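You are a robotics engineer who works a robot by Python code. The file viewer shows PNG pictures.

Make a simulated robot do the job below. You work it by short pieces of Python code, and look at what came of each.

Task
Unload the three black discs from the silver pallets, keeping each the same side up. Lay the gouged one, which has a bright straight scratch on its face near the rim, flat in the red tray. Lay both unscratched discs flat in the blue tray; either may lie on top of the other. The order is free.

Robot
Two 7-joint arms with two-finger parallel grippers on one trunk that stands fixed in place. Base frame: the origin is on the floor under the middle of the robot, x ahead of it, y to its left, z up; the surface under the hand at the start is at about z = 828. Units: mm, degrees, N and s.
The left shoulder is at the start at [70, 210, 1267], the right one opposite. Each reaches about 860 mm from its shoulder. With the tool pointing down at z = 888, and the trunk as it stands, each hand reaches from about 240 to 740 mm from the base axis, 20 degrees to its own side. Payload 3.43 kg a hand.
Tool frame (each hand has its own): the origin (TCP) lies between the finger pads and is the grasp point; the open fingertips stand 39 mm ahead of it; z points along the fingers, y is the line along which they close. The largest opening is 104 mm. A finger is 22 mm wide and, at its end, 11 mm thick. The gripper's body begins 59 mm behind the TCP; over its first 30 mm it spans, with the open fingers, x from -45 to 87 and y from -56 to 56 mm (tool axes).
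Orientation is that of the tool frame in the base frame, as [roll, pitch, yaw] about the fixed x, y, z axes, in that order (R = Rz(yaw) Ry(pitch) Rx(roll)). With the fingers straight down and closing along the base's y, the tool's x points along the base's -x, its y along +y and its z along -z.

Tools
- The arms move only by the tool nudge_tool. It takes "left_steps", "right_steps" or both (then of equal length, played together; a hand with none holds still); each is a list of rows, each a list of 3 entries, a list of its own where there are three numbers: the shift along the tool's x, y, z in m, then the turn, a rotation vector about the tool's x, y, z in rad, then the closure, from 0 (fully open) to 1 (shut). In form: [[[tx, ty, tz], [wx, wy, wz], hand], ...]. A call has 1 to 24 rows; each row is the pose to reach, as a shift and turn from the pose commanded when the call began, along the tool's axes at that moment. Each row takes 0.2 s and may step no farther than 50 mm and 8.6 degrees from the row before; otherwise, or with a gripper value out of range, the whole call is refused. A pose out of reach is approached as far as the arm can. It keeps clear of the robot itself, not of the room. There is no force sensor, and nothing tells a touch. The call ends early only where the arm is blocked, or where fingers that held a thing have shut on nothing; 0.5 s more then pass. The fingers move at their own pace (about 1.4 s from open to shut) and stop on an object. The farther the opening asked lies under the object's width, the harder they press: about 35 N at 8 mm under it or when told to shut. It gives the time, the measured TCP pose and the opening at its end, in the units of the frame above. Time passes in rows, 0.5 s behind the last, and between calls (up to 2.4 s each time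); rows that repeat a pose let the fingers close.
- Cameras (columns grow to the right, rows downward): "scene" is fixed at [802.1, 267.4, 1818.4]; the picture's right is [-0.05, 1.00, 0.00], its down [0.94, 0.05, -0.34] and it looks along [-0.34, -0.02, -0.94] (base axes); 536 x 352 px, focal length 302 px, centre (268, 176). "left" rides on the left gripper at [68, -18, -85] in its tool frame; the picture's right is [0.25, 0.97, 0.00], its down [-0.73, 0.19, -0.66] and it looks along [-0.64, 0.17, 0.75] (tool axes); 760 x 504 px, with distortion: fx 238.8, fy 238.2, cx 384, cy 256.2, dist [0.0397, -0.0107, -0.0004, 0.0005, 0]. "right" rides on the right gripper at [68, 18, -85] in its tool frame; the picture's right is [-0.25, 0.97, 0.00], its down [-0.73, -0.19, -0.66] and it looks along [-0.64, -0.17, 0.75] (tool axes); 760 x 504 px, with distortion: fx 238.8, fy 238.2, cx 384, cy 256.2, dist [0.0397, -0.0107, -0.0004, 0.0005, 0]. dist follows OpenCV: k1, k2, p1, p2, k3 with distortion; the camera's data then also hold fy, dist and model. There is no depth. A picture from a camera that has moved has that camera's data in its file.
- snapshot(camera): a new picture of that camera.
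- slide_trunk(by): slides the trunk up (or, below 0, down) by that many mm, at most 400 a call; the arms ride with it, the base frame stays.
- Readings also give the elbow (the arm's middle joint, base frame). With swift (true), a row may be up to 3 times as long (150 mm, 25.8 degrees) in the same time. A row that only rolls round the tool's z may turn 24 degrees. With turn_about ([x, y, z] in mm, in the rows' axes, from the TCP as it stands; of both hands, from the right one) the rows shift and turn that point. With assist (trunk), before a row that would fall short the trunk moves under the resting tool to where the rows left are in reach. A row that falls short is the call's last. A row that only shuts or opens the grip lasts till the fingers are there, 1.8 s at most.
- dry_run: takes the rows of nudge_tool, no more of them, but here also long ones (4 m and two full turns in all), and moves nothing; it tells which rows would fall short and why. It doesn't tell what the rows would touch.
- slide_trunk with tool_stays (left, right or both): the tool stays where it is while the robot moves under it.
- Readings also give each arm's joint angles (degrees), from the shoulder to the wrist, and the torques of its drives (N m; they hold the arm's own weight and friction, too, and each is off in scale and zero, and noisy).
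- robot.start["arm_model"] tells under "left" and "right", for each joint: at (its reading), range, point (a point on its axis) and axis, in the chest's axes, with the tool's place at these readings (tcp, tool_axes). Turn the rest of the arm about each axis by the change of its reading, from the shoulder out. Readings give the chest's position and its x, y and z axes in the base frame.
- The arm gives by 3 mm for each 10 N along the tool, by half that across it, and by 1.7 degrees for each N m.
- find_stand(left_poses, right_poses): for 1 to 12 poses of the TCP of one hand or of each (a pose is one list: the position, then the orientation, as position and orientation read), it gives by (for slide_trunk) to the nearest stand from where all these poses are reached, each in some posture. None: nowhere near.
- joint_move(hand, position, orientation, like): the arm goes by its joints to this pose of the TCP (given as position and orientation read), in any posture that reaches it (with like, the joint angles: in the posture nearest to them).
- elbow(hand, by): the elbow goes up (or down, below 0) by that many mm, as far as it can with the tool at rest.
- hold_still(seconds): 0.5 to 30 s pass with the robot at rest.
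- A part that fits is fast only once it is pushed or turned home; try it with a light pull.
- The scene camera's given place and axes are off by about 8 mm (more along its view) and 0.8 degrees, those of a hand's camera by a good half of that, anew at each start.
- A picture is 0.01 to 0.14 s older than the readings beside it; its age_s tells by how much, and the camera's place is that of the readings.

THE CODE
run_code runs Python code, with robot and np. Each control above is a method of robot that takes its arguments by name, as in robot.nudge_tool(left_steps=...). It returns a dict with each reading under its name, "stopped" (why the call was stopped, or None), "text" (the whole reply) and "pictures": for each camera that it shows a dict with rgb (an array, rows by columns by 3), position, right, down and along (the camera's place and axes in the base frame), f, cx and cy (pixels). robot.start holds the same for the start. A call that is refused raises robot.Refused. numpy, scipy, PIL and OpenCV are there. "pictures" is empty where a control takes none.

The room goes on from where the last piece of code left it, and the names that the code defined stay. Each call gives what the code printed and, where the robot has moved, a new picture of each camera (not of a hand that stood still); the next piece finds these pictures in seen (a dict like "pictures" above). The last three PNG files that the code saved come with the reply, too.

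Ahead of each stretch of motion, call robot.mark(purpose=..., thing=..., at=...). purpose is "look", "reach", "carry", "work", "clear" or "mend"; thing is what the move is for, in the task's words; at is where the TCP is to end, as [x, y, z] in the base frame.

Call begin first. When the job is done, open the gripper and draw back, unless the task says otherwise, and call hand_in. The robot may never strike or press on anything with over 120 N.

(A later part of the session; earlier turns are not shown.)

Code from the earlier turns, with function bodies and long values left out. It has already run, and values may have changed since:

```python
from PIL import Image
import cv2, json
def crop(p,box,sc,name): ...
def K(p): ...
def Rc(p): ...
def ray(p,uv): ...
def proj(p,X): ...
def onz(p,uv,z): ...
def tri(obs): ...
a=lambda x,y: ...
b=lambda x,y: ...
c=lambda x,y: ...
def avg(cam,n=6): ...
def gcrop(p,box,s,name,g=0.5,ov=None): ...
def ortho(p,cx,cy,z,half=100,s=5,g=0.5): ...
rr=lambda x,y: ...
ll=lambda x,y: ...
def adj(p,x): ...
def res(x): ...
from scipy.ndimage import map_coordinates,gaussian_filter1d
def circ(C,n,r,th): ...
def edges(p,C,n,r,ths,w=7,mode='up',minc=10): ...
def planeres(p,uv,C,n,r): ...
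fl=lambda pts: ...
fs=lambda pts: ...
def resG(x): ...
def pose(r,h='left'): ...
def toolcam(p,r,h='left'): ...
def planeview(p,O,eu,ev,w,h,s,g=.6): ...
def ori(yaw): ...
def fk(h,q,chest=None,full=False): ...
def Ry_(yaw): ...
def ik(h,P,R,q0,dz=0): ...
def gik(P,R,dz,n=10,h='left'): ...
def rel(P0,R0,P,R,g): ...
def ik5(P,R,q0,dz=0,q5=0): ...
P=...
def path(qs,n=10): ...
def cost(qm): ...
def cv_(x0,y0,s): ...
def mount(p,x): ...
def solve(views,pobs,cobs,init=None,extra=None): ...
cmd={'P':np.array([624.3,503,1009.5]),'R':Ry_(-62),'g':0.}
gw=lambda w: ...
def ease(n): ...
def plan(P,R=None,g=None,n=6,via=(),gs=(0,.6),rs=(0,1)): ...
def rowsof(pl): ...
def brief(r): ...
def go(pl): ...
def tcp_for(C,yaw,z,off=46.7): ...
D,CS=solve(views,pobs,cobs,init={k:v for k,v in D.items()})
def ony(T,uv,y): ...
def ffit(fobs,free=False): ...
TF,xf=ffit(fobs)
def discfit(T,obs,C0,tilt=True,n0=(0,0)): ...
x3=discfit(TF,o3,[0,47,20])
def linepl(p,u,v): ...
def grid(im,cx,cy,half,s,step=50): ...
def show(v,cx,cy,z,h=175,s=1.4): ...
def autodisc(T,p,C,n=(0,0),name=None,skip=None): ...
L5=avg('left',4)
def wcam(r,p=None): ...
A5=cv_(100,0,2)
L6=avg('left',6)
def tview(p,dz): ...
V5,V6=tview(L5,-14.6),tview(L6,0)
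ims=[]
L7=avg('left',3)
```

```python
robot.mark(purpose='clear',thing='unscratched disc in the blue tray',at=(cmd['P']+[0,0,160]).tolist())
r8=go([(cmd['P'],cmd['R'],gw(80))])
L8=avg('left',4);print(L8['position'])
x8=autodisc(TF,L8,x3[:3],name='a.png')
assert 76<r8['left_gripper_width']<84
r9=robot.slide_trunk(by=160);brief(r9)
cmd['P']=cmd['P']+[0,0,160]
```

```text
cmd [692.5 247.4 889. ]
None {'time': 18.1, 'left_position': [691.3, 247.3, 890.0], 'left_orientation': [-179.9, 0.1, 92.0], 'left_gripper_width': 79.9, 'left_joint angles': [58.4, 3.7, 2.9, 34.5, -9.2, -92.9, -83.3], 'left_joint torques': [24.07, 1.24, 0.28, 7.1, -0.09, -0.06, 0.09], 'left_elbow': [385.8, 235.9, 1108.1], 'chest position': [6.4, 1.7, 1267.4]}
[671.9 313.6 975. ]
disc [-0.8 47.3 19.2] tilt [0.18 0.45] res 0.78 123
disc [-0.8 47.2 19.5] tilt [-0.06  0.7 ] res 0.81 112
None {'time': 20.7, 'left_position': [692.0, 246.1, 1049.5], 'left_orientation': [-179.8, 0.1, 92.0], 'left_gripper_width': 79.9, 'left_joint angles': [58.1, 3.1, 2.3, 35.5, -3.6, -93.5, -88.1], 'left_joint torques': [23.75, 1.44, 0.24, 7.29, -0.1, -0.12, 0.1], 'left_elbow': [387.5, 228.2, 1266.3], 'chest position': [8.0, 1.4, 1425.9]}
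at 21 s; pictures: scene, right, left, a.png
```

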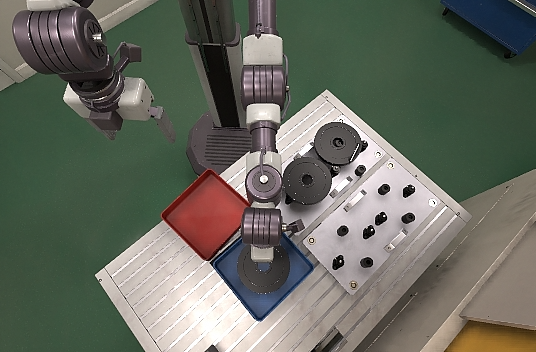

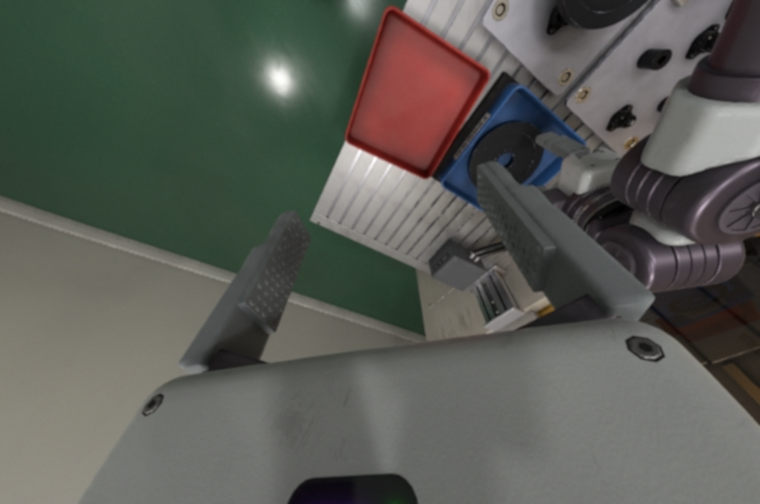

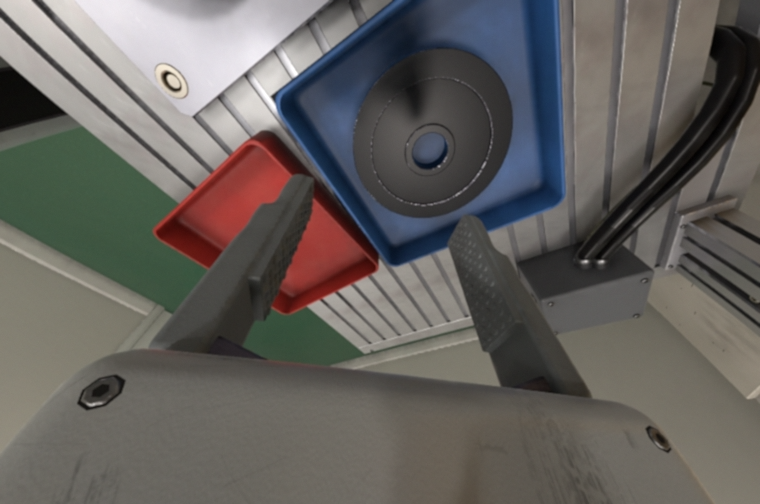

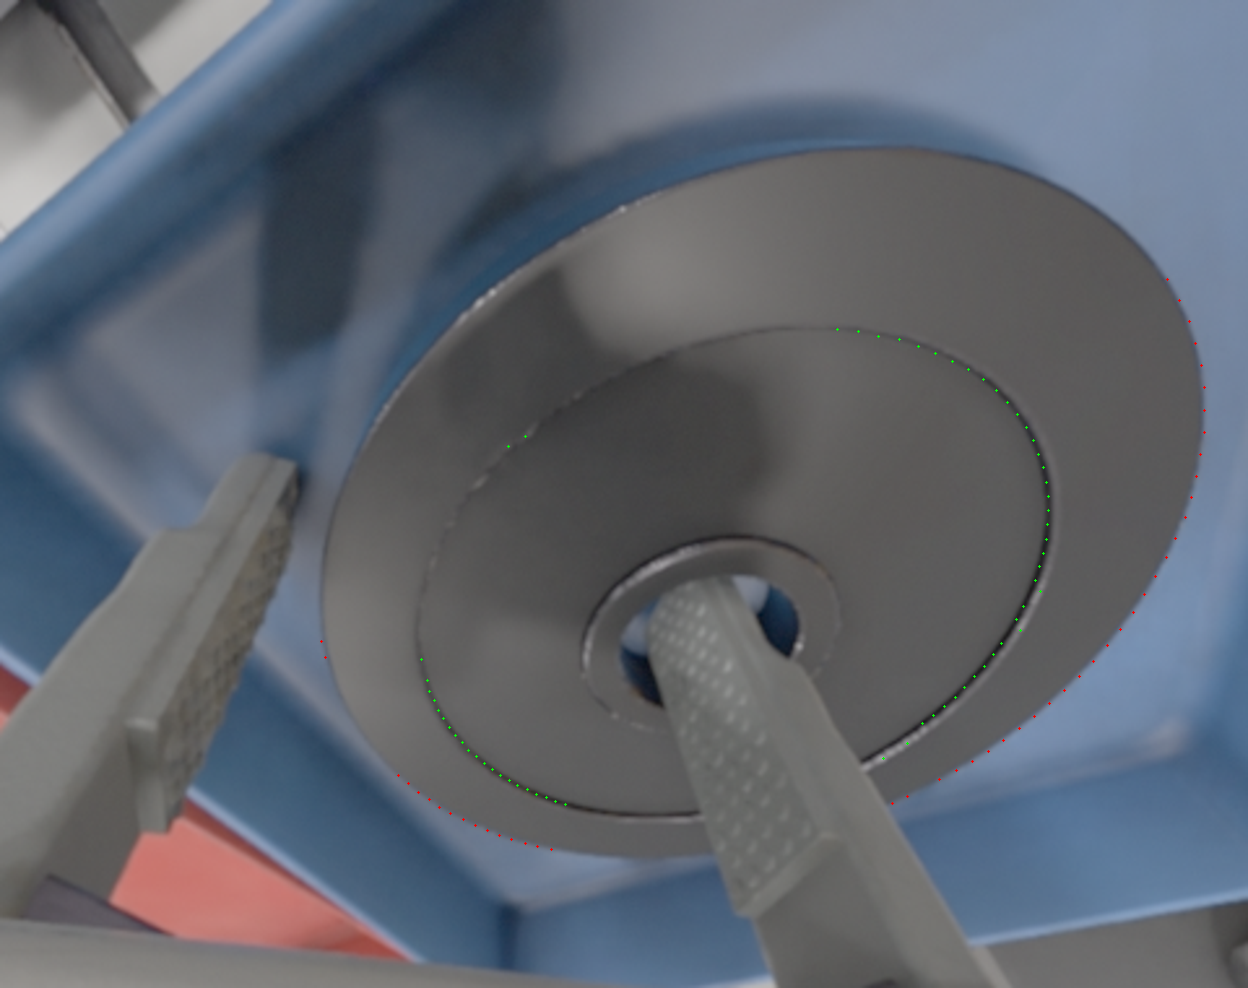

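```python
L9=avg('left',4)
yG=-48
PG=tcp_for(D['G'],yG,921,46.5)
robot.mark(purpose='reach',thing='gouged disc',at=PG.tolist())
pl=plan(PG+[0,0,31],Ry_(yG),n=17,via=[(470,350,1000),PG+[0,0,55]],rs=(0,.85))
print([p[0].round().tolist() for p in pl])
r10=go(pl)
L10=avg('left',5)
P,R=pose(r10);print(R.T@(D['G']-P))
x10=autodisc(TF,L10,R.T@(D['G']-P),name='a.png')
```

```text
[[689.0, 249.0, 1048.0], [679.0, 254.0, 1046.0], [662.0, 262.0, 1042.0], [639.0, 272.0, 1037.0], [611.0, 285.0, 1031.0], [579.0, 300.0, 1025.0], [544.0, 317.0, 1017.0], [507.0, 335.0, 1010.0], [470.0, 353.0, 1003.0], [433.0, 371.0, 996.0], [398.0, 389.0, 990.0], [367.0, 406.0, 985.0], [339.0, 421.0, 980.0], [318.0, 433.0, 973.0], [303.0, 441.0, 965.0], [297.0, 445.0, 956.0], [296.0, 445.0, 952.0]]
Traceback (most recent call last):
  File "code29", line 8, in <module>
    r10=go(pl)
  File "code16", line 23, in go
    if 'every row is in reach' not in t: raise RuntimeError(t)
                                         ^^^^^^^^^^^^^^^^^^^^^
RuntimeError: left hand would fall short: row 9, 10, 11, 12, 13, 14, 15 (row 9: joint 6 at its end (1 is at the shoulder); short by 30.0 mm and 3.0 degrees; another posture of the arm reaches the last pose; with assist the robot looks for a place from which the rows are in reach)
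at 21 s; pictures: scene
```

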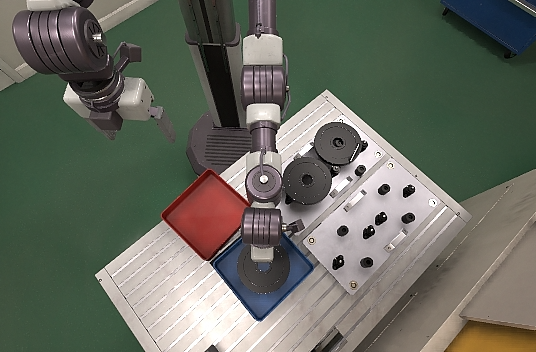

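```python
def qs(pl,q,dz=159):
    out=[]
    for p,R,g in pl:
        q,e=ik5(p,R,q,dz);out.append((p.round().astype(int).tolist(),int(round(q[3])),round(float(q[5]),1),round(float(e),1)))
    return out
qn=np.array(r9['left_joint angles'])
print(qs(pl,qn))
for v in ([(540,315,985),PG+[20,-10,45]],[(560,305,968),PG+[20,-10,38]],[(560,305,960),PG+[20,-10,33]]):
    pl=plan(PG+[0,0,31],Ry_(yG),n=17,via=v,rs=(0,.85))
    print(qs(pl,qn));print(robot.dry_run(left_steps=rowsof(pl+[(PG,Ry_(yG),cmd['g'])]))['text'])
```

```text
[([689, 249, 1048], 32, -91.1, 0.0), ([679, 254, 1046], 39, -94.7, 0.0), ([662, 262, 1042], 48, -98.8, 0.0), ([639, 272, 1037], 57, -102.9, 0.0), ([611, 285, 1031], 67, -106.6, 0.0), ([579, 300, 1025], 75, -109.9, 0.0), ([544, 317, 1017], 83, -112.5, 0.0), ([507, 335, 1010], 91, -114.4, 0.0), ([470, 353, 1003], 97, -115.0, 2.9), ([433, 371, 996], 102, -115.0, 5.7), ([398, 389, 990], 106, -115.0, 6.6), ([367, 406, 985], 109, -115.0, 6.3), ([339, 421, 980], 111, -115.0, 4.0), ([318, 433, 973], 112, -115.0, 0.0), ([303, 441, 965], 111, -113.5, 0.0), ([297, 445, 956], 110, -111.8, 0.0), ([296, 445, 952], 110, -111.1, 0.0)]
[([689, 249, 1048], 31, -90.9, 0.0), ([679, 253, 1044], 38, -94.0, 0.0), ([663, 260, 1037], 46, -97.6, 0.0), ([642, 270, 1029], 55, -101.0, 0.0), ([615, 283, 1019], 64, -104.1, 0.0), ([584, 297, 1009], 72, -106.7, 0.0), ([550, 313, 998], 80, -108.8, 0.0), ([513, 331, 989], 87, -110.4, 0.0), ([476, 350, 982], 93, -111.6, 0.0), ([440, 369, 977], 98, -112.6, 0.0), ([406, 387, 973], 103, -113.3, 0.0), ([374, 404, 970], 106, -113.5, 0.0), ([347, 418, 966], 108, -113.3, 0.0), ([325, 430, 962], 110, -112.8, 0.0), ([309, 438, 958], 110, -112.1, 0.0), ([299, 443, 954], 110, -111.4, 0.0), ([296, 445, 952], 110, -111.1, 0.0)]
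every row is in reach
[([689, 249, 1047], 31, -90.7, 0.0), ([680, 253, 1042], 37, -93.3, 0.0), ([665, 260, 1033], 45, -96.4, 0.0), ([644, 269, 1022], 53, -99.3, 0.0), ([618, 281, 1009], 61, -101.9, 0.0), ([587, 295, 996], 69, -104.1, 0.0), ([553, 311, 984], 77, -105.9, 0.0), ([517, 329, 974], 84, -107.5, 0.0), ([480, 348, 967], 90, -108.8, 0.0), ([443, 367, 964], 96, -110.1, 0.0), ([408, 386, 962], 101, -111.1, 0.0), ([376, 403, 961], 105, -111.7, 0.0), ([349, 417, 959], 107, -111.9, 0.0), ([326, 429, 957], 109, -111.8, 0.0), ([310, 438, 955], 110, -111.6, 0.0), ([299, 443, 953], 110, -111.3, 0.0), ([296, 445, 952], 110, -111.1, 0.0)]
every row is in reach
[([689, 249, 1047], 31, -90.7, 0.0), ([680, 253, 1041], 37, -93.1, 0.0), ([665, 259, 1032], 44, -96.0, 0.0), ([645, 269, 1019], 52, -98.7, 0.0), ([619, 280, 1006], 60, -101.1, 0.0), ([589, 294, 992], 68, -103.2, 0.0), ([555, 311, 979], 76, -104.9, 0.0), ([518, 328, 968], 83, -106.3, 0.0), ([481, 347, 961], 89, -107.6, 0.0), ([444, 367, 957], 95, -108.9, 0.0), ([409, 385, 956], 100, -110.0, 0.0), ([377, 402, 955], 104, -110.7, 0.0), ([349, 417, 955], 106, -111.0, 0.0), ([327, 429, 954], 108, -111.2, 0.0), ([310, 438, 953], 109, -111.2, 0.0), ([300, 443, 952], 110, -111.1, 0.0), ([296, 445, 952], 110, -111.1, 0.0)]
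every row is in reach
at 21 s; pictures: scene
```

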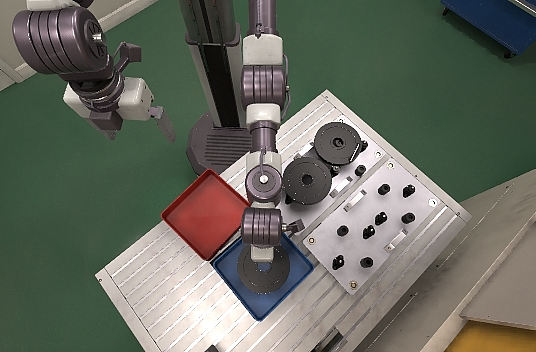

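```python
robot.mark(purpose='reach',thing='gouged disc',at=PG.tolist())
pl=plan(PG+[0,0,31],Ry_(yG),n=17,via=[(555,308,972),PG+[20,-10,41]],rs=(0,.85))
r10=go(pl)
L10=avg('left',5)
P,R=pose(r10);print(R.T@(D['G']-P))
x10=autodisc(TF,L10,R.T@(D['G']-P),name='a.png')
```

```text
cmd [296.1 445.  952. ]
None {'time': 25.3, 'left_position': [295.7, 442.0, 953.4], 'left_orientation': [180.0, -0.2, 132.3], 'left_gripper_width': 79.9, 'left_joint angles': [-2.1, 2.5, 41.1, 111.7, 8.8, -111.7, -97.0], 'left_joint torques': [6.0, 7.02, 0.44, 6.8, -0.09, -0.02, 0.1], 'left_elbow': [81.4, 245.6, 1070.7], 'chest position': [4.2, 2.5, 1426.8]}
[ 1.51688389 48.77293009 52.08593703]
disc [ 3.6 46.4 53.4] tilt [-0.45  1.4 ] res 1.47 132
disc [ 3.6 46.4 53.9] tilt [-0.42  0.66] res 0.63 123
at 25 s; pictures: scene, left, a.png
```

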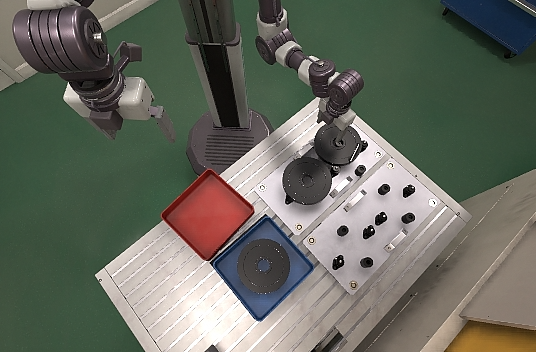

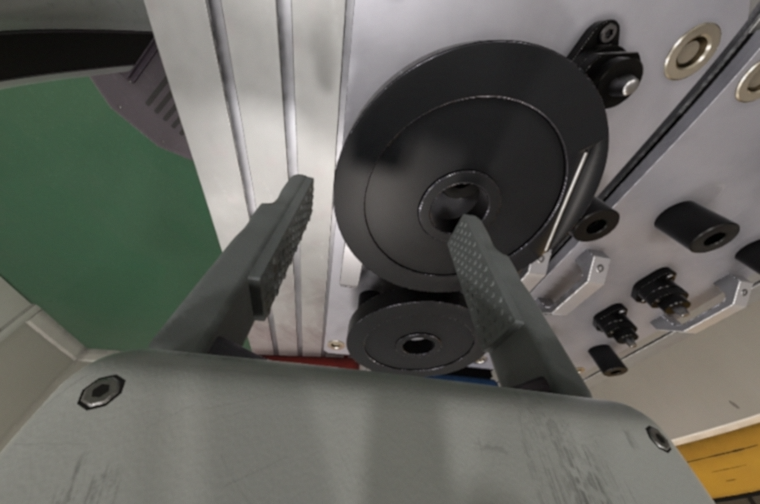

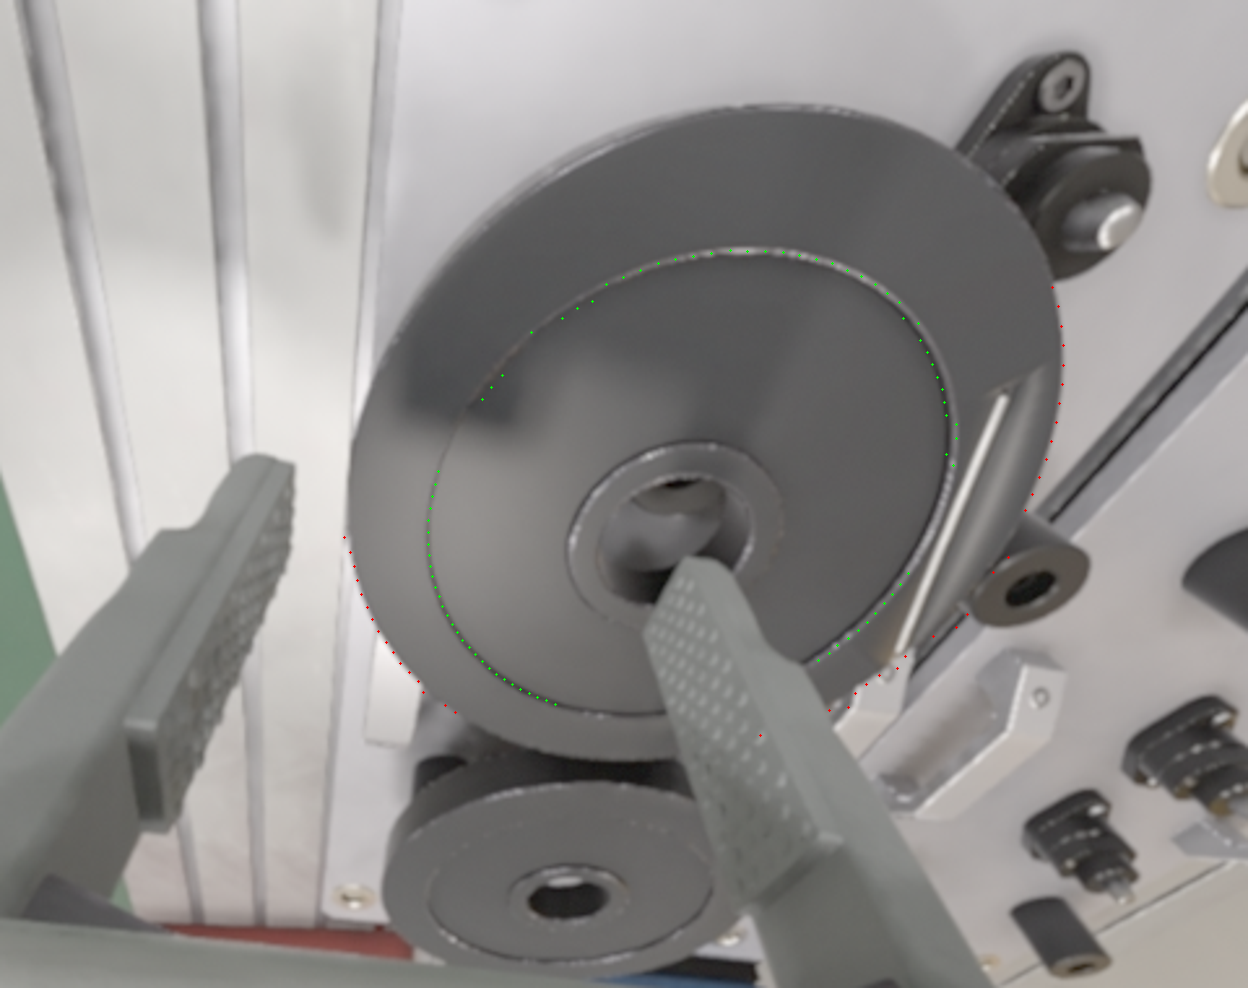

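```python
AA=cv_(200,0,2.6)
xm=discfit(TF,[('g',AA([(745,250),(870,280),(955,430),(900,585),(840,648),(600,715),(480,660),(428,540),(445,455),(530,335),(640,270)])),
('o',AA([(800,108),(550,178),(395,340),(349,500),(420,685),(540,750),(640,760),(1062,360),(1010,195),(900,125)])),
('h',AA([(700,446),(620,472),(575,530),(600,612),(783,520)]))],x10[:3])
d=(xm[:3]+x10[:3])/2-[.2,46.5,20.7];print(d)
assert np.abs(xm[:3]-x10[:3]).max()<2.5
Pg=cmd['P']+cmd['R']@d
robot.mark(purpose='reach',thing='gouged disc',at=Pg.tolist())
pl=plan(Pg,n=5,via=[Pg+[0,0,22]]);pl+=[pl[-1],(Pg,cmd['R'],gw(50))]
r11=go(pl)
L11=avg('left',4);x11=autodisc(TF,L11,[0,46.5,20.7],name='a.png')
```

```text
disc [ 3.9 46.6 53.4] tilt [-0.78  0.15] res 0.23 28
[ 3.51865336 -0.01295871 32.92152573]
cmd [293.7 447.6 919.1]
None {'time': 27.5, 'left_position': [292.3, 442.8, 921.3], 'left_orientation': [-179.9, 0.0, 132.0], 'left_gripper_width': 65.1, 'left_joint angles': [-2.3, 1.0, 42.6, 106.5, 8.7, -105.5, -99.0], 'left_joint torques': [5.1, 7.49, 1.52, 6.98, 0.08, 0.06, 0.09], 'left_elbow': [77.6, 235.8, 1070.3], 'chest position': [4.6, 2.0, 1426.8]}
disc [ 1.3 46.3 20.6] tilt [0.65 0.61] res 0.95 129
disc [ 1.3 46.5 20.8] tilt [0.22 0.49] res 0.64 122
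at 28 s; pictures: scene, left, a.png
```

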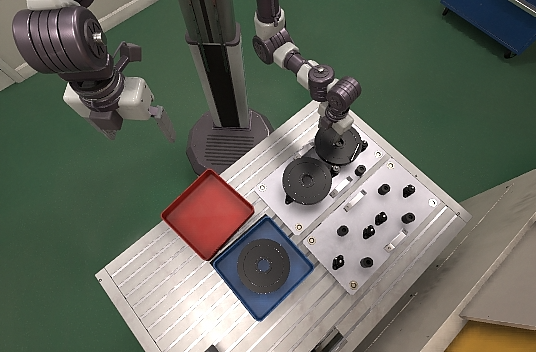

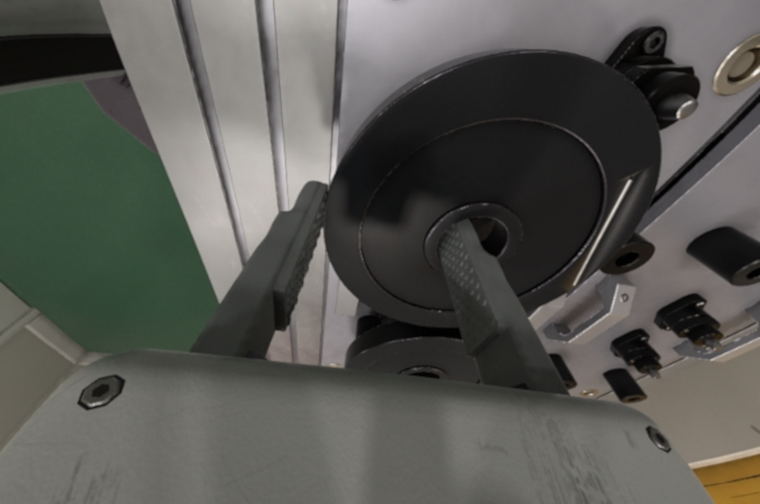

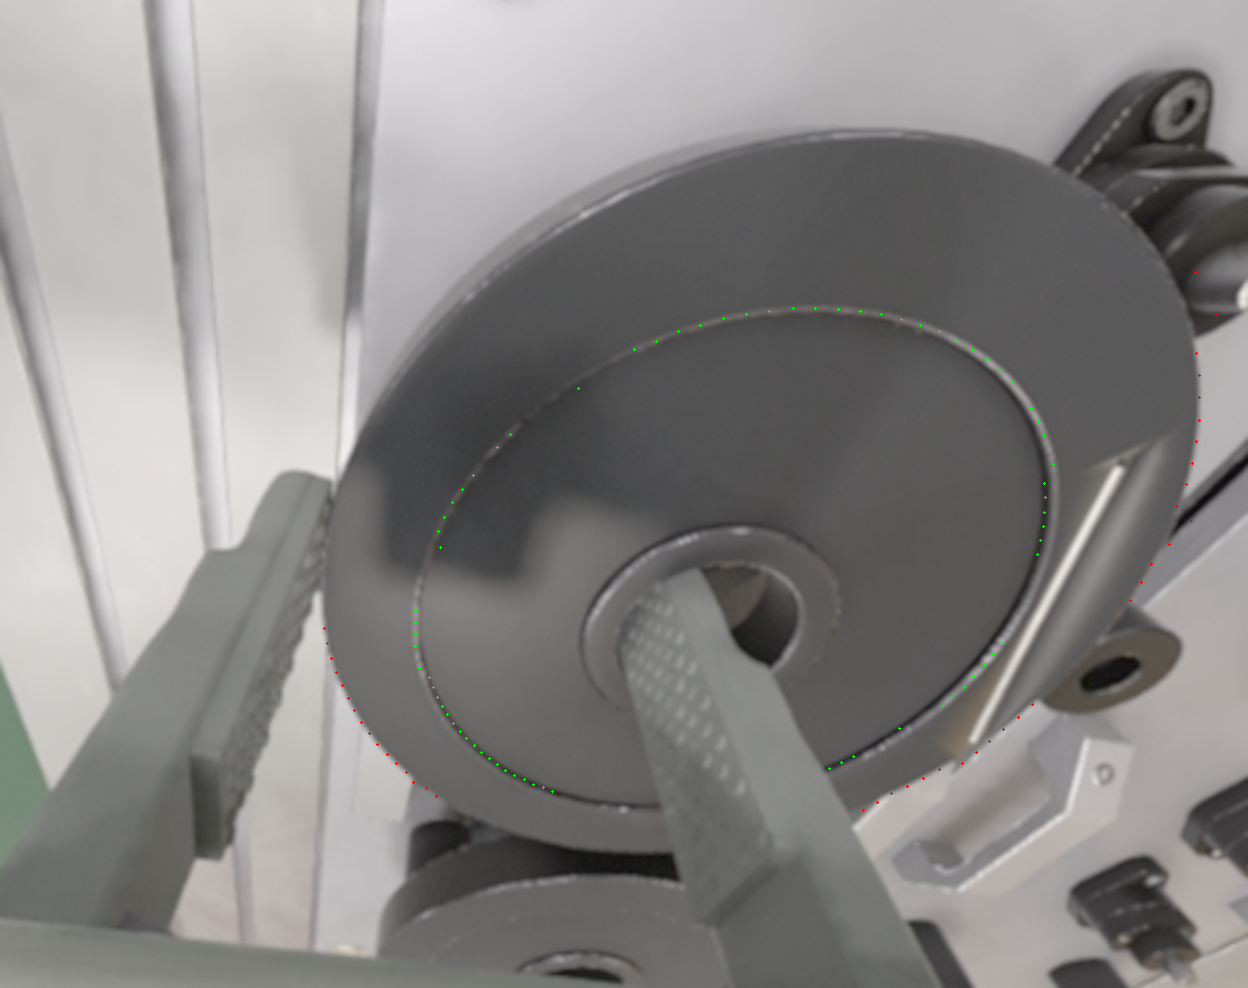

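```python
def timed(pl,vmax=35,acc=8,vend=None):
    X=np.array([cmd['P']]+[p[0] for p in pl]);seg=np.linalg.norm(np.diff(X,axis=0),axis=1);L=np.r_[0,np.cumsum(seg)]
    T=np.diff(X,axis=0)/np.maximum(seg,1e-9)[:,None]
    k=np.r_[0,np.linalg.norm(np.diff(T,axis=0),axis=1)/np.maximum((seg[1:]+seg[:-1])/2,1e-3),0]
    v=np.minimum(vmax,np.sqrt(1.3*acc/np.maximum(k,1e-6)));v[0]=v[-1]=0
    for i in range(1,len(v)):v[i]=min(v[i],np.sqrt(v[i-1]**2+2*acc*seg[i-1]))
    for i in range(len(v)-2,-1,-1):v[i]=min(v[i],np.sqrt(v[i+1]**2+2*(vend if vend and L[-1]-L[i]<25 else acc)*seg[i]))
    t=np.r_[0,np.cumsum(2*seg/np.maximum(v[1:]+v[:-1],1e-9))];n=int(np.ceil(t[-1]))
    idx=[max(1,int(np.argmin(np.abs(t-t[-1]*(j+1)/n)))) for j in range(n)];idx[-1]=len(pl)
    return [pl[i-1] for i in idx]
yR=-88;Pr=tcp_for((587,61),yR,870,46.5)
pl=timed(plan(Pr,Ry_(yR),n=600,via=[cmd['P']+[0,0,22],cmd['P']+[0,0,42],(335,385,962),(505,105,962),Pr+[0,0,85]],rs=(.22,.7)),vmax=40,acc=8,vend=3)
print(len(pl));print(qs(pl,np.array(r11['left_joint angles'])))
print([ (round(np.linalg.norm((p+46.5*R[:,1]-D['D2'])[:2])-159), round(p[2]-38.7-901)) for p,R,g in pl])
print(robot.dry_run(left_steps=rowsof(pl[:24]))['text'])
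```

```text
26
[([294, 448, 923], 105, -105.5, 0.0), ([294, 448, 934], 107, -107.6, 0.0), ([294, 448, 948], 109, -110.3, 0.0), ([295, 446, 956], 111, -111.8, 0.0), ([301, 436, 960], 112, -112.7, 0.0), ([313, 418, 961], 112, -113.1, 0.0), ([328, 395, 962], 113, -113.2, 0.0), ([347, 365, 962], 113, -113.2, 0.0), ([367, 332, 962], 112, -113.1, 0.0), ([387, 299, 962], 111, -113.0, 0.0), ([407, 267, 962], 109, -112.7, 0.0), ([428, 232, 962], 106, -112.1, 0.0), ([448, 200, 962], 102, -111.3, 0.0), ([468, 166, 962], 97, -110.0, 0.0), ([488, 135, 961], 92, -108.4, 0.0), ([504, 110, 960], 87, -106.6, 0.0), ([517, 90, 959], 82, -105.0, 0.0), ([525, 79, 957], 79, -103.5, 0.0), ([532, 70, 948], 75, -100.8, 0.0), ([537, 64, 928], 69, -96.4, 0.0), ([539, 61, 906], 64, -91.8, 0.0), ([540, 60, 893], 61, -88.9, 0.0), ([540, 60, 883], 58, -86.7, 0.0), ([541, 59, 876], 56, -85.1, 0.0), ([541, 59, 871], 55, -84.2, 0.0), ([541, 59, 870], 55, -83.9, 0.0)]
[(17, -17), (17, -6), (17, 8), (15, 16), (4, 20), (-16, 22), (-41, 22), (-71, 22), (-94, 22), (-92, 22), (-68, 22), (-31, 22), (8, 22), (47, 22), (85, 21), (115, 21), (137, 20), (151, 18), (162, 8), (170, -12), (173, -33), (174, -47), (175, -57), (175, -64), (175, -68), (175, -70)]
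every row is in reach
at 28 s; pictures: scene
```

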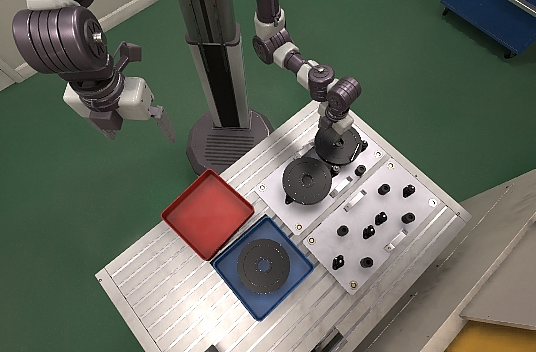

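```python
pl=timed(plan(Pr,Ry_(yR),n=600,via=[cmd['P']+[0,0,22],cmd['P']+[0,0,41],(335,385,960),(505,105,960),Pr+[0,0,85]],rs=(.22,.7)),vmax=44,acc=9,vend=3)
print(len(pl));assert len(pl)<=24
robot.mark(purpose='carry',thing='gouged disc to the red tray',at=Pr.tolist())
r12=go(pl)
L12=avg('left',4);x12=autodisc(TF,L12,x11[:3]);gcrop(L12,(100,0,760,400),2,'a.png',g=.6)
```

```text
24
cmd [540.5  59.4 870. ]
None {'time': 32.6, 'left_position': [541.5, 58.9, 871.6], 'left_orientation': [-179.9, 0.0, 91.9], 'left_gripper_width': 65.6, 'left_joint angles': [27.6, -7.8, -15.7, 56.7, -6.0, -85.1, -64.6], 'left_joint torques': [18.57, -5.55, -0.28, 8.86, -0.12, -0.03, 0.07], 'left_elbow': [257.9, 153.0, 1129.0], 'chest position': [5.9, 1.2, 1426.0]}
disc [ 1.  46.8 21.3] tilt [0.24 0.68] res 0.84 128
disc [ 0.7 46.7 21.7] tilt [0.08 0.94] res 0.69 123
at 33 s; pictures: scene, left, a.png
```

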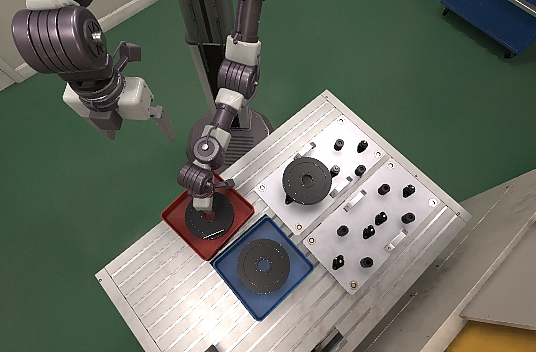

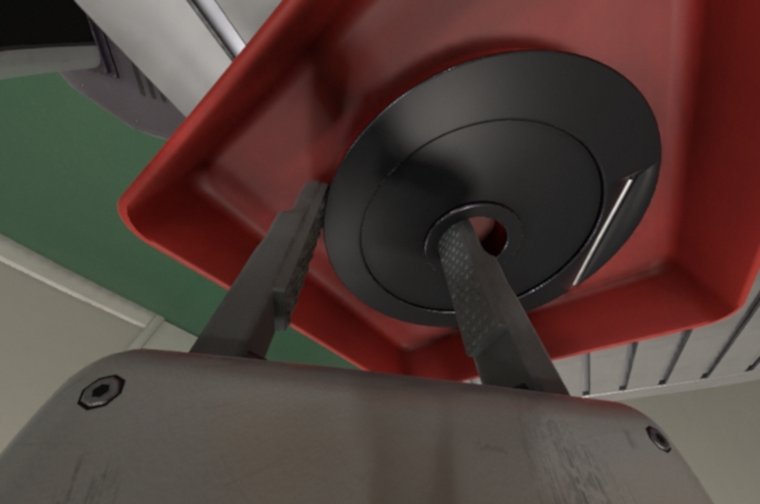

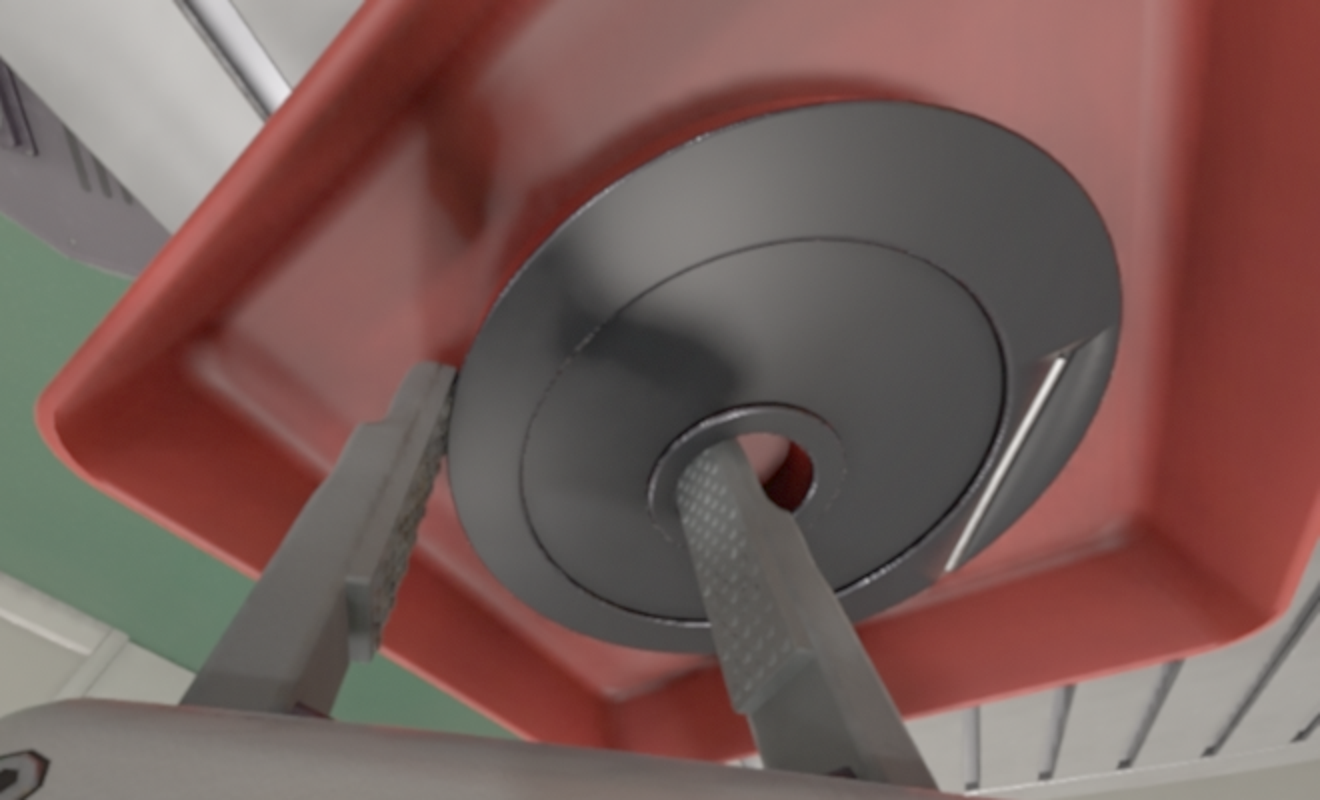

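```python
def zfor(uv,Ld):
    X=onz(TF,A5(uv),0);s=Ld/np.linalg.norm(X[0]-X[1]);return TF['position'][2]*(1-s)
print('rim',zfor([(58,335),(1232,645)],296),zfor([(45,410),(1280,612)],296))
print('floor',zfor([(205,300),(1110,565)],300),zfor([(185,355),(1148,530)],300))
print(L12['position'],L6['position'],L7['position'])
```

```text
rim 1.9375041455810726 0.9845057366581814
floor 41.13146503671995 39.824334003614084
[523.  125.  957.9] [673.4 311.8 980.4] [671.1 310.9 976.9]
at 33 s; pictures: none, as the robot has not moved
```

```python
Pd=cmd['P']-[0,0,2.5]
robot.mark(purpose='carry',thing='gouged disc to the red tray',at=Pd.tolist())
pl=plan(Pd,n=2);pl+=[(Pd,cmd['R'],gw(80))]
r13=go(pl)
L13=avg('left',4);x13=autodisc(TF,L13,x11[:3],name='a.png')
y2=-68;P2=tcp_for(D['D2'],y2,920,46.5)
pl=timed(plan(P2+[0,0,31],Ry_(y2),n=600,via=[cmd['P']+[0,0,35],cmd['P']+[0,0,92],P2+[15,-40,44]],rs=(.3,.9)),vmax=44,acc=9)
print(len(pl),qs(pl,np.array(r13['left_joint angles'])));print(robot.dry_run(left_steps=rowsof(pl+[(P2,Ry_(y2),cmd['g'])]))['text'])
```

```text
cmd [540.5  59.4 867.5]
None {'time': 34.3, 'left_position': [538.3, 58.4, 868.4], 'left_orientation': [-179.9, 0.0, 92.0], 'left_gripper_width': 80.0, 'left_joint angles': [27.2, -7.6, -15.9, 56.6, -6.0, -84.6, -64.5], 'left_joint torques': [16.58, -4.13, 0.35, 7.05, -0.1, 0.0, 0.08], 'left_elbow': [256.8, 154.3, 1129.2], 'chest position': [6.8, 0.7, 1427.0]}
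disc [ 0.7 49.4 18.1] tilt [ 1.38 -2.87] res 1.33 114
disc [ 0.4 49.4 17.9] tilt [ 1.49 -1.91] res 0.69 89
16 [([541, 59, 872], 55, -84.3, 0.0), ([541, 59, 885], 59, -87.3, 0.0), ([541, 59, 907], 64, -91.8, 0.0), ([541, 59, 926], 68, -95.5, 0.0), ([540, 62, 939], 70, -98.1, 0.0), ([534, 76, 948], 75, -100.8, 0.0), ([525, 99, 955], 80, -103.5, 0.0), ([512, 132, 959], 85, -106.1, 0.0), ([497, 172, 961], 91, -108.1, 0.0), ([481, 213, 962], 95, -109.4, 0.0), ([465, 253, 962], 98, -110.2, 0.0), ([451, 290, 960], 99, -110.4, 0.0), ([440, 319, 958], 99, -110.1, 0.0), ([432, 340, 955], 99, -109.6, 0.0), ([427, 352, 952], 99, -109.1, 0.0), ([426, 356, 951], 99, -108.9, 0.0)]
every row is in reach
at 34 s; pictures: scene, left, a.png
```

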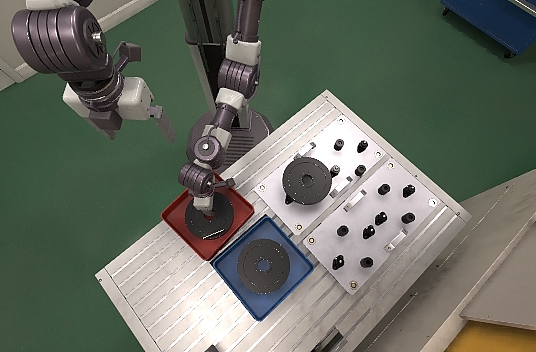

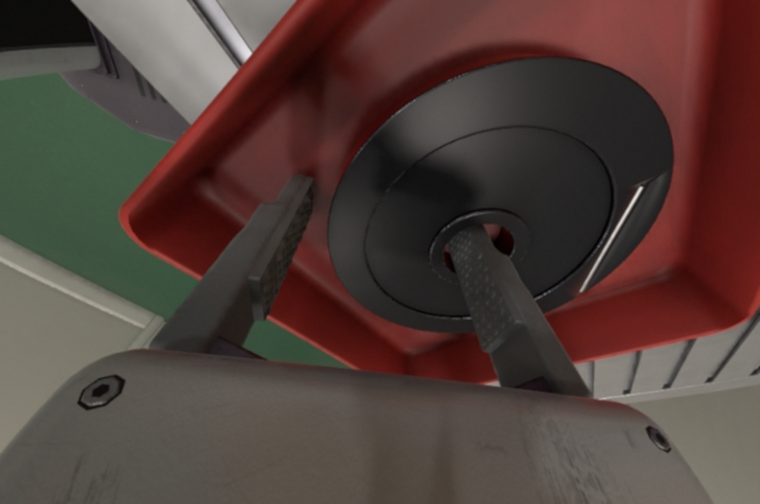

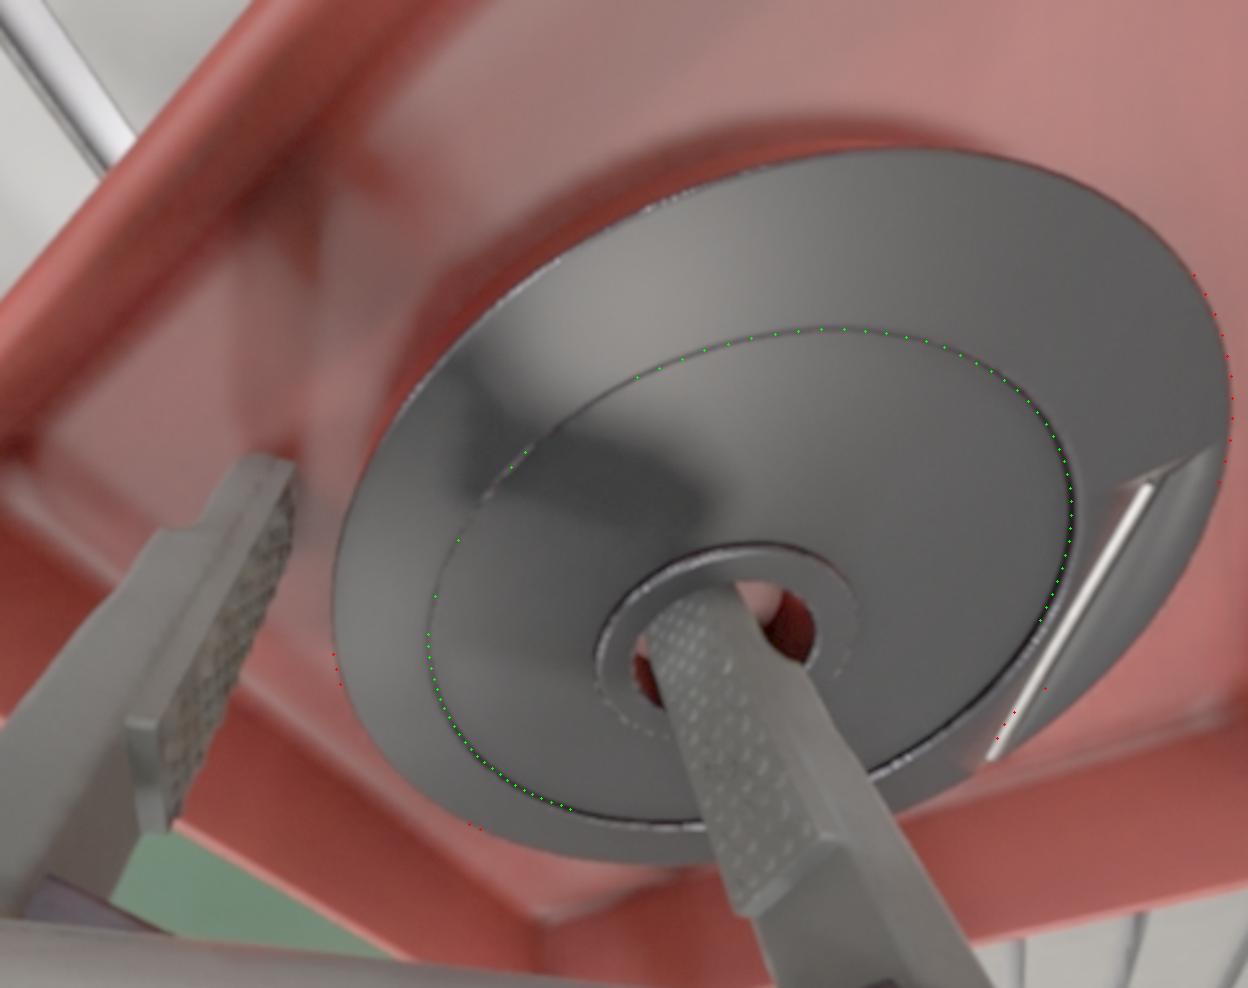

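```python
robot.mark(purpose='reach',thing='last unscratched disc',at=P2.tolist())
r14=go(pl)
L14=avg('left',5);P,R=pose(r14);print(R.T@(D['D2']-P))
x14=autodisc(TF,L14,R.T@(D['D2']-P),name='a.png')
print('blue disc');x9=autodisc(TF,L9,[0,47,179],name='b.png');P,R=pose(r9);print(P+R@x9[:3])
```

```text
cmd [426.  355.8 951. ]
None {'time': 38.5, 'left_position': [424.0, 353.2, 952.3], 'left_orientation': [180.0, 0.1, 111.7], 'left_gripper_width': 80.0, 'left_joint angles': [8.9, 2.4, 24.0, 100.7, -3.9, -109.6, -88.5], 'left_joint torques': [11.14, 4.78, -0.36, 6.8, -0.05, 0.01, 0.12], 'left_elbow': [152.1, 237.0, 1080.5], 'chest position': [4.5, 2.0, 1426.7]}
[ 2.01728746 49.27519951 51.57456641]
disc [ 1.3 47.4 51. ] tilt [1.28 0.57] res 0.89 140
disc [ 2.2 46.8 51.6] tilt [-0.02  1.11] res 0.75 117
blue disc
disc [  0.3  46.9 175.5] tilt [ 0.02 -0.63] res 0.34 154
disc [  0.3  47.1 176.2] tilt [-0.19 -0.46] res 0.4 143
[738.4634493  247.71917642 873.0949047 ]
at 38 s; pictures: scene, left, a.png, b.png
```

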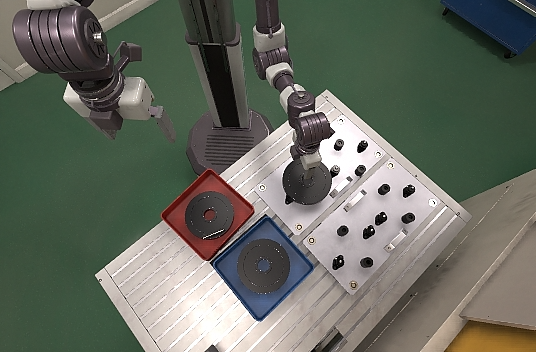

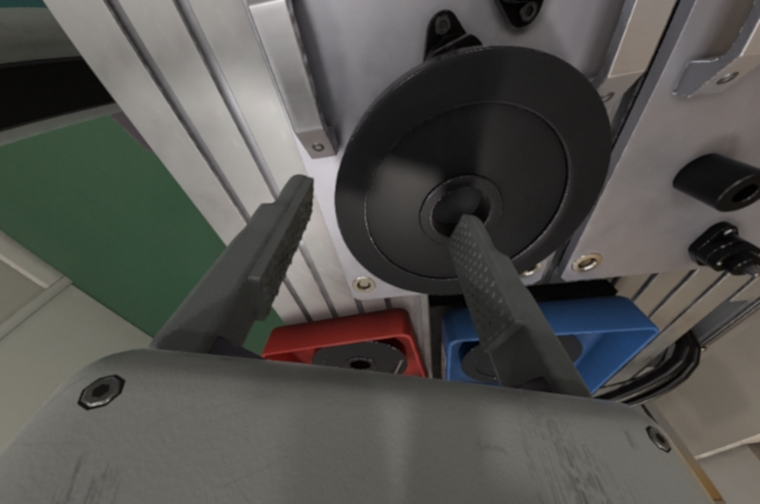

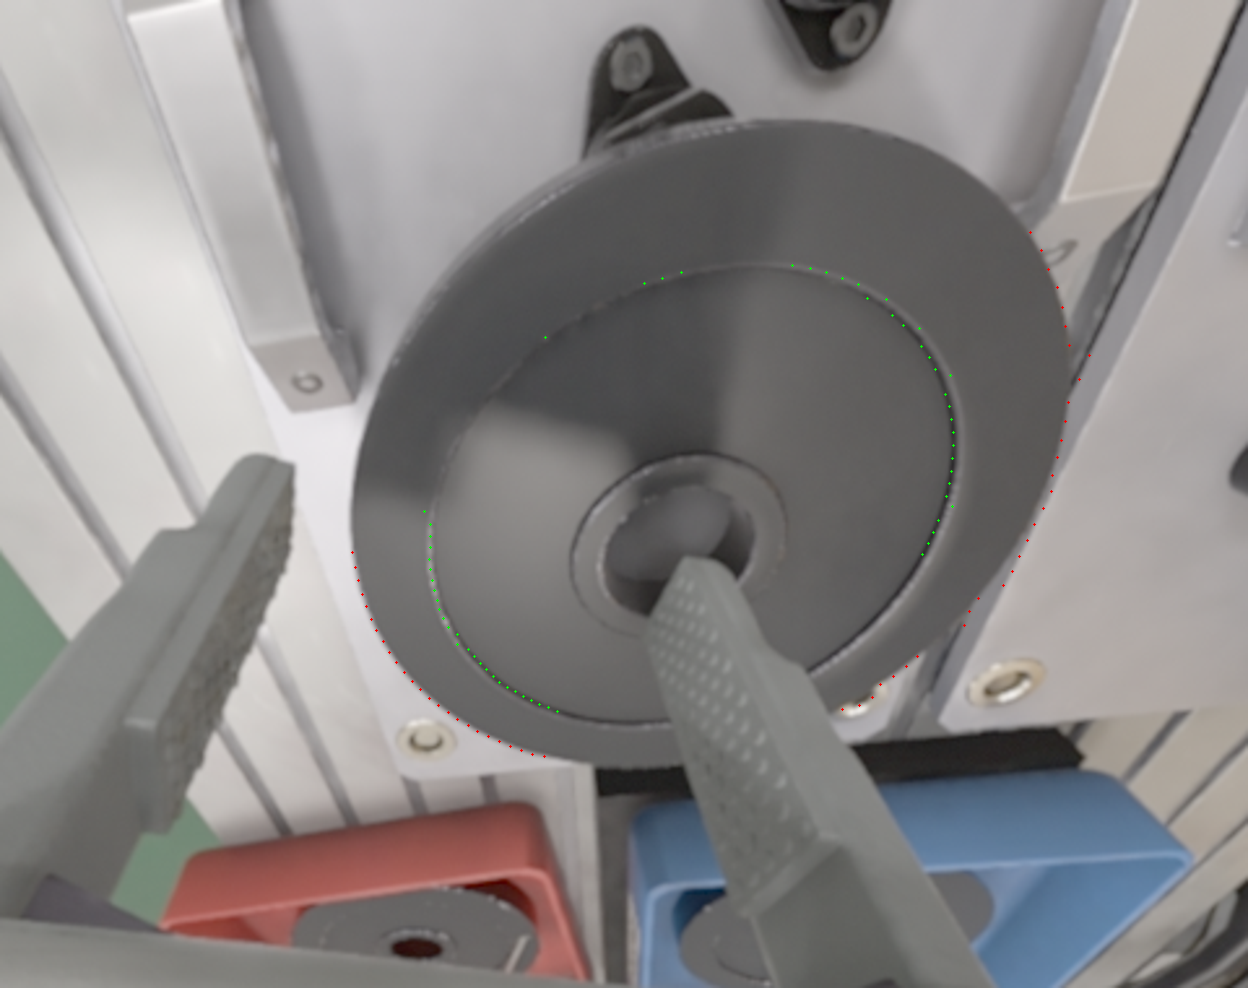

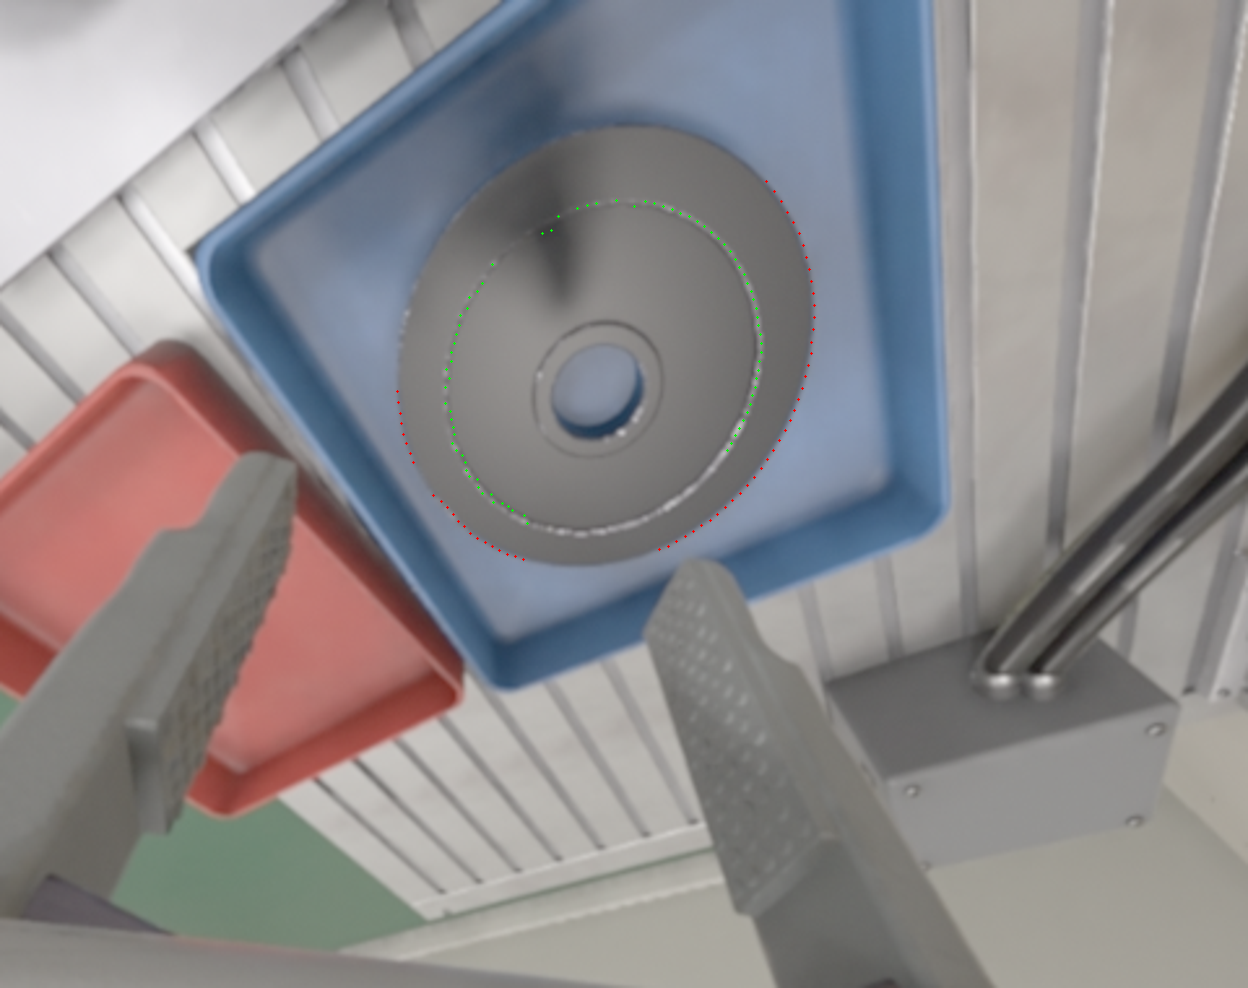

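```python
d=x14[:3]-[.4,46.5,20.0];print(d)
Pg=cmd['P']+cmd['R']@d
robot.mark(purpose='reach',thing='last unscratched disc',at=Pg.tolist())
pl=plan(Pg,n=4,via=[Pg+[0,0,22]]);pl+=[pl[-1],(Pg,cmd['R'],gw(50))]
r15=go(pl)
L15=avg('left',4);x15=autodisc(TF,L15,[0,46.5,20],name='a.png')
Pb2=np.array([692.3,246.8,908.])
pl=timed(plan(Pb2+[0,0,142],Ry_(-88),n=600,via=[cmd['P']+[0,0,22],cmd['P']+[0,0,42],(530,313,985)],rs=(.25,.95)),vmax=40,acc=7)
print(len(pl),qs(pl,np.array(r15['left_joint angles'])));print(robot.dry_run(left_steps=rowsof(pl))['text'])
```

```text
[ 1.7676468   0.34097787 31.55593671]
cmd [425.6 357.6 919.4]
None {'time': 40.5, 'left_position': [423.8, 354.7, 919.4], 'left_orientation': [-180.0, 0.1, 111.4], 'left_gripper_width': 65.9, 'left_joint angles': [8.0, 2.3, 24.4, 95.5, -4.3, -103.5, -88.8], 'left_joint torques': [10.11, 5.4, 0.61, 7.4, 0.24, -0.13, 0.32], 'left_elbow': [147.5, 237.0, 1078.9], 'chest position': [4.9, 1.7, 1426.7]}
disc [ 1.3 46.8 18.6] tilt [ 0.19 -0.23] res 0.48 136
disc [ 0.8 46.9 18.5] tilt [ 0.67 -0.45] res 0.47 120
17 [([426, 358, 923], 94, -103.6, 0.0), ([426, 358, 932], 96, -105.4, 0.0), ([426, 358, 945], 98, -107.8, 0.0), ([426, 357, 953], 99, -109.3, 0.0), ([433, 354, 959], 99, -110.1, 0.0), ([447, 349, 965], 97, -110.5, 0.0), ([466, 340, 970], 94, -110.5, 0.0), ([493, 329, 977], 90, -110.0, 0.0), ([524, 316, 987], 85, -109.3, 0.0), ([558, 302, 998], 78, -108.1, 0.0), ([591, 288, 1011], 70, -106.2, 0.0), ([623, 275, 1023], 62, -103.5, 0.0), ([647, 265, 1032], 53, -100.4, 0.0), ([667, 257, 1040], 45, -97.1, 0.0), ([681, 251, 1046], 37, -93.8, 0.0), ([690, 248, 1049], 31, -91.1, 0.0), ([692, 247, 1050], 29, -90.0, 0.0)]
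every row is in reach
at 41 s; pictures: scene, left, a.png
```

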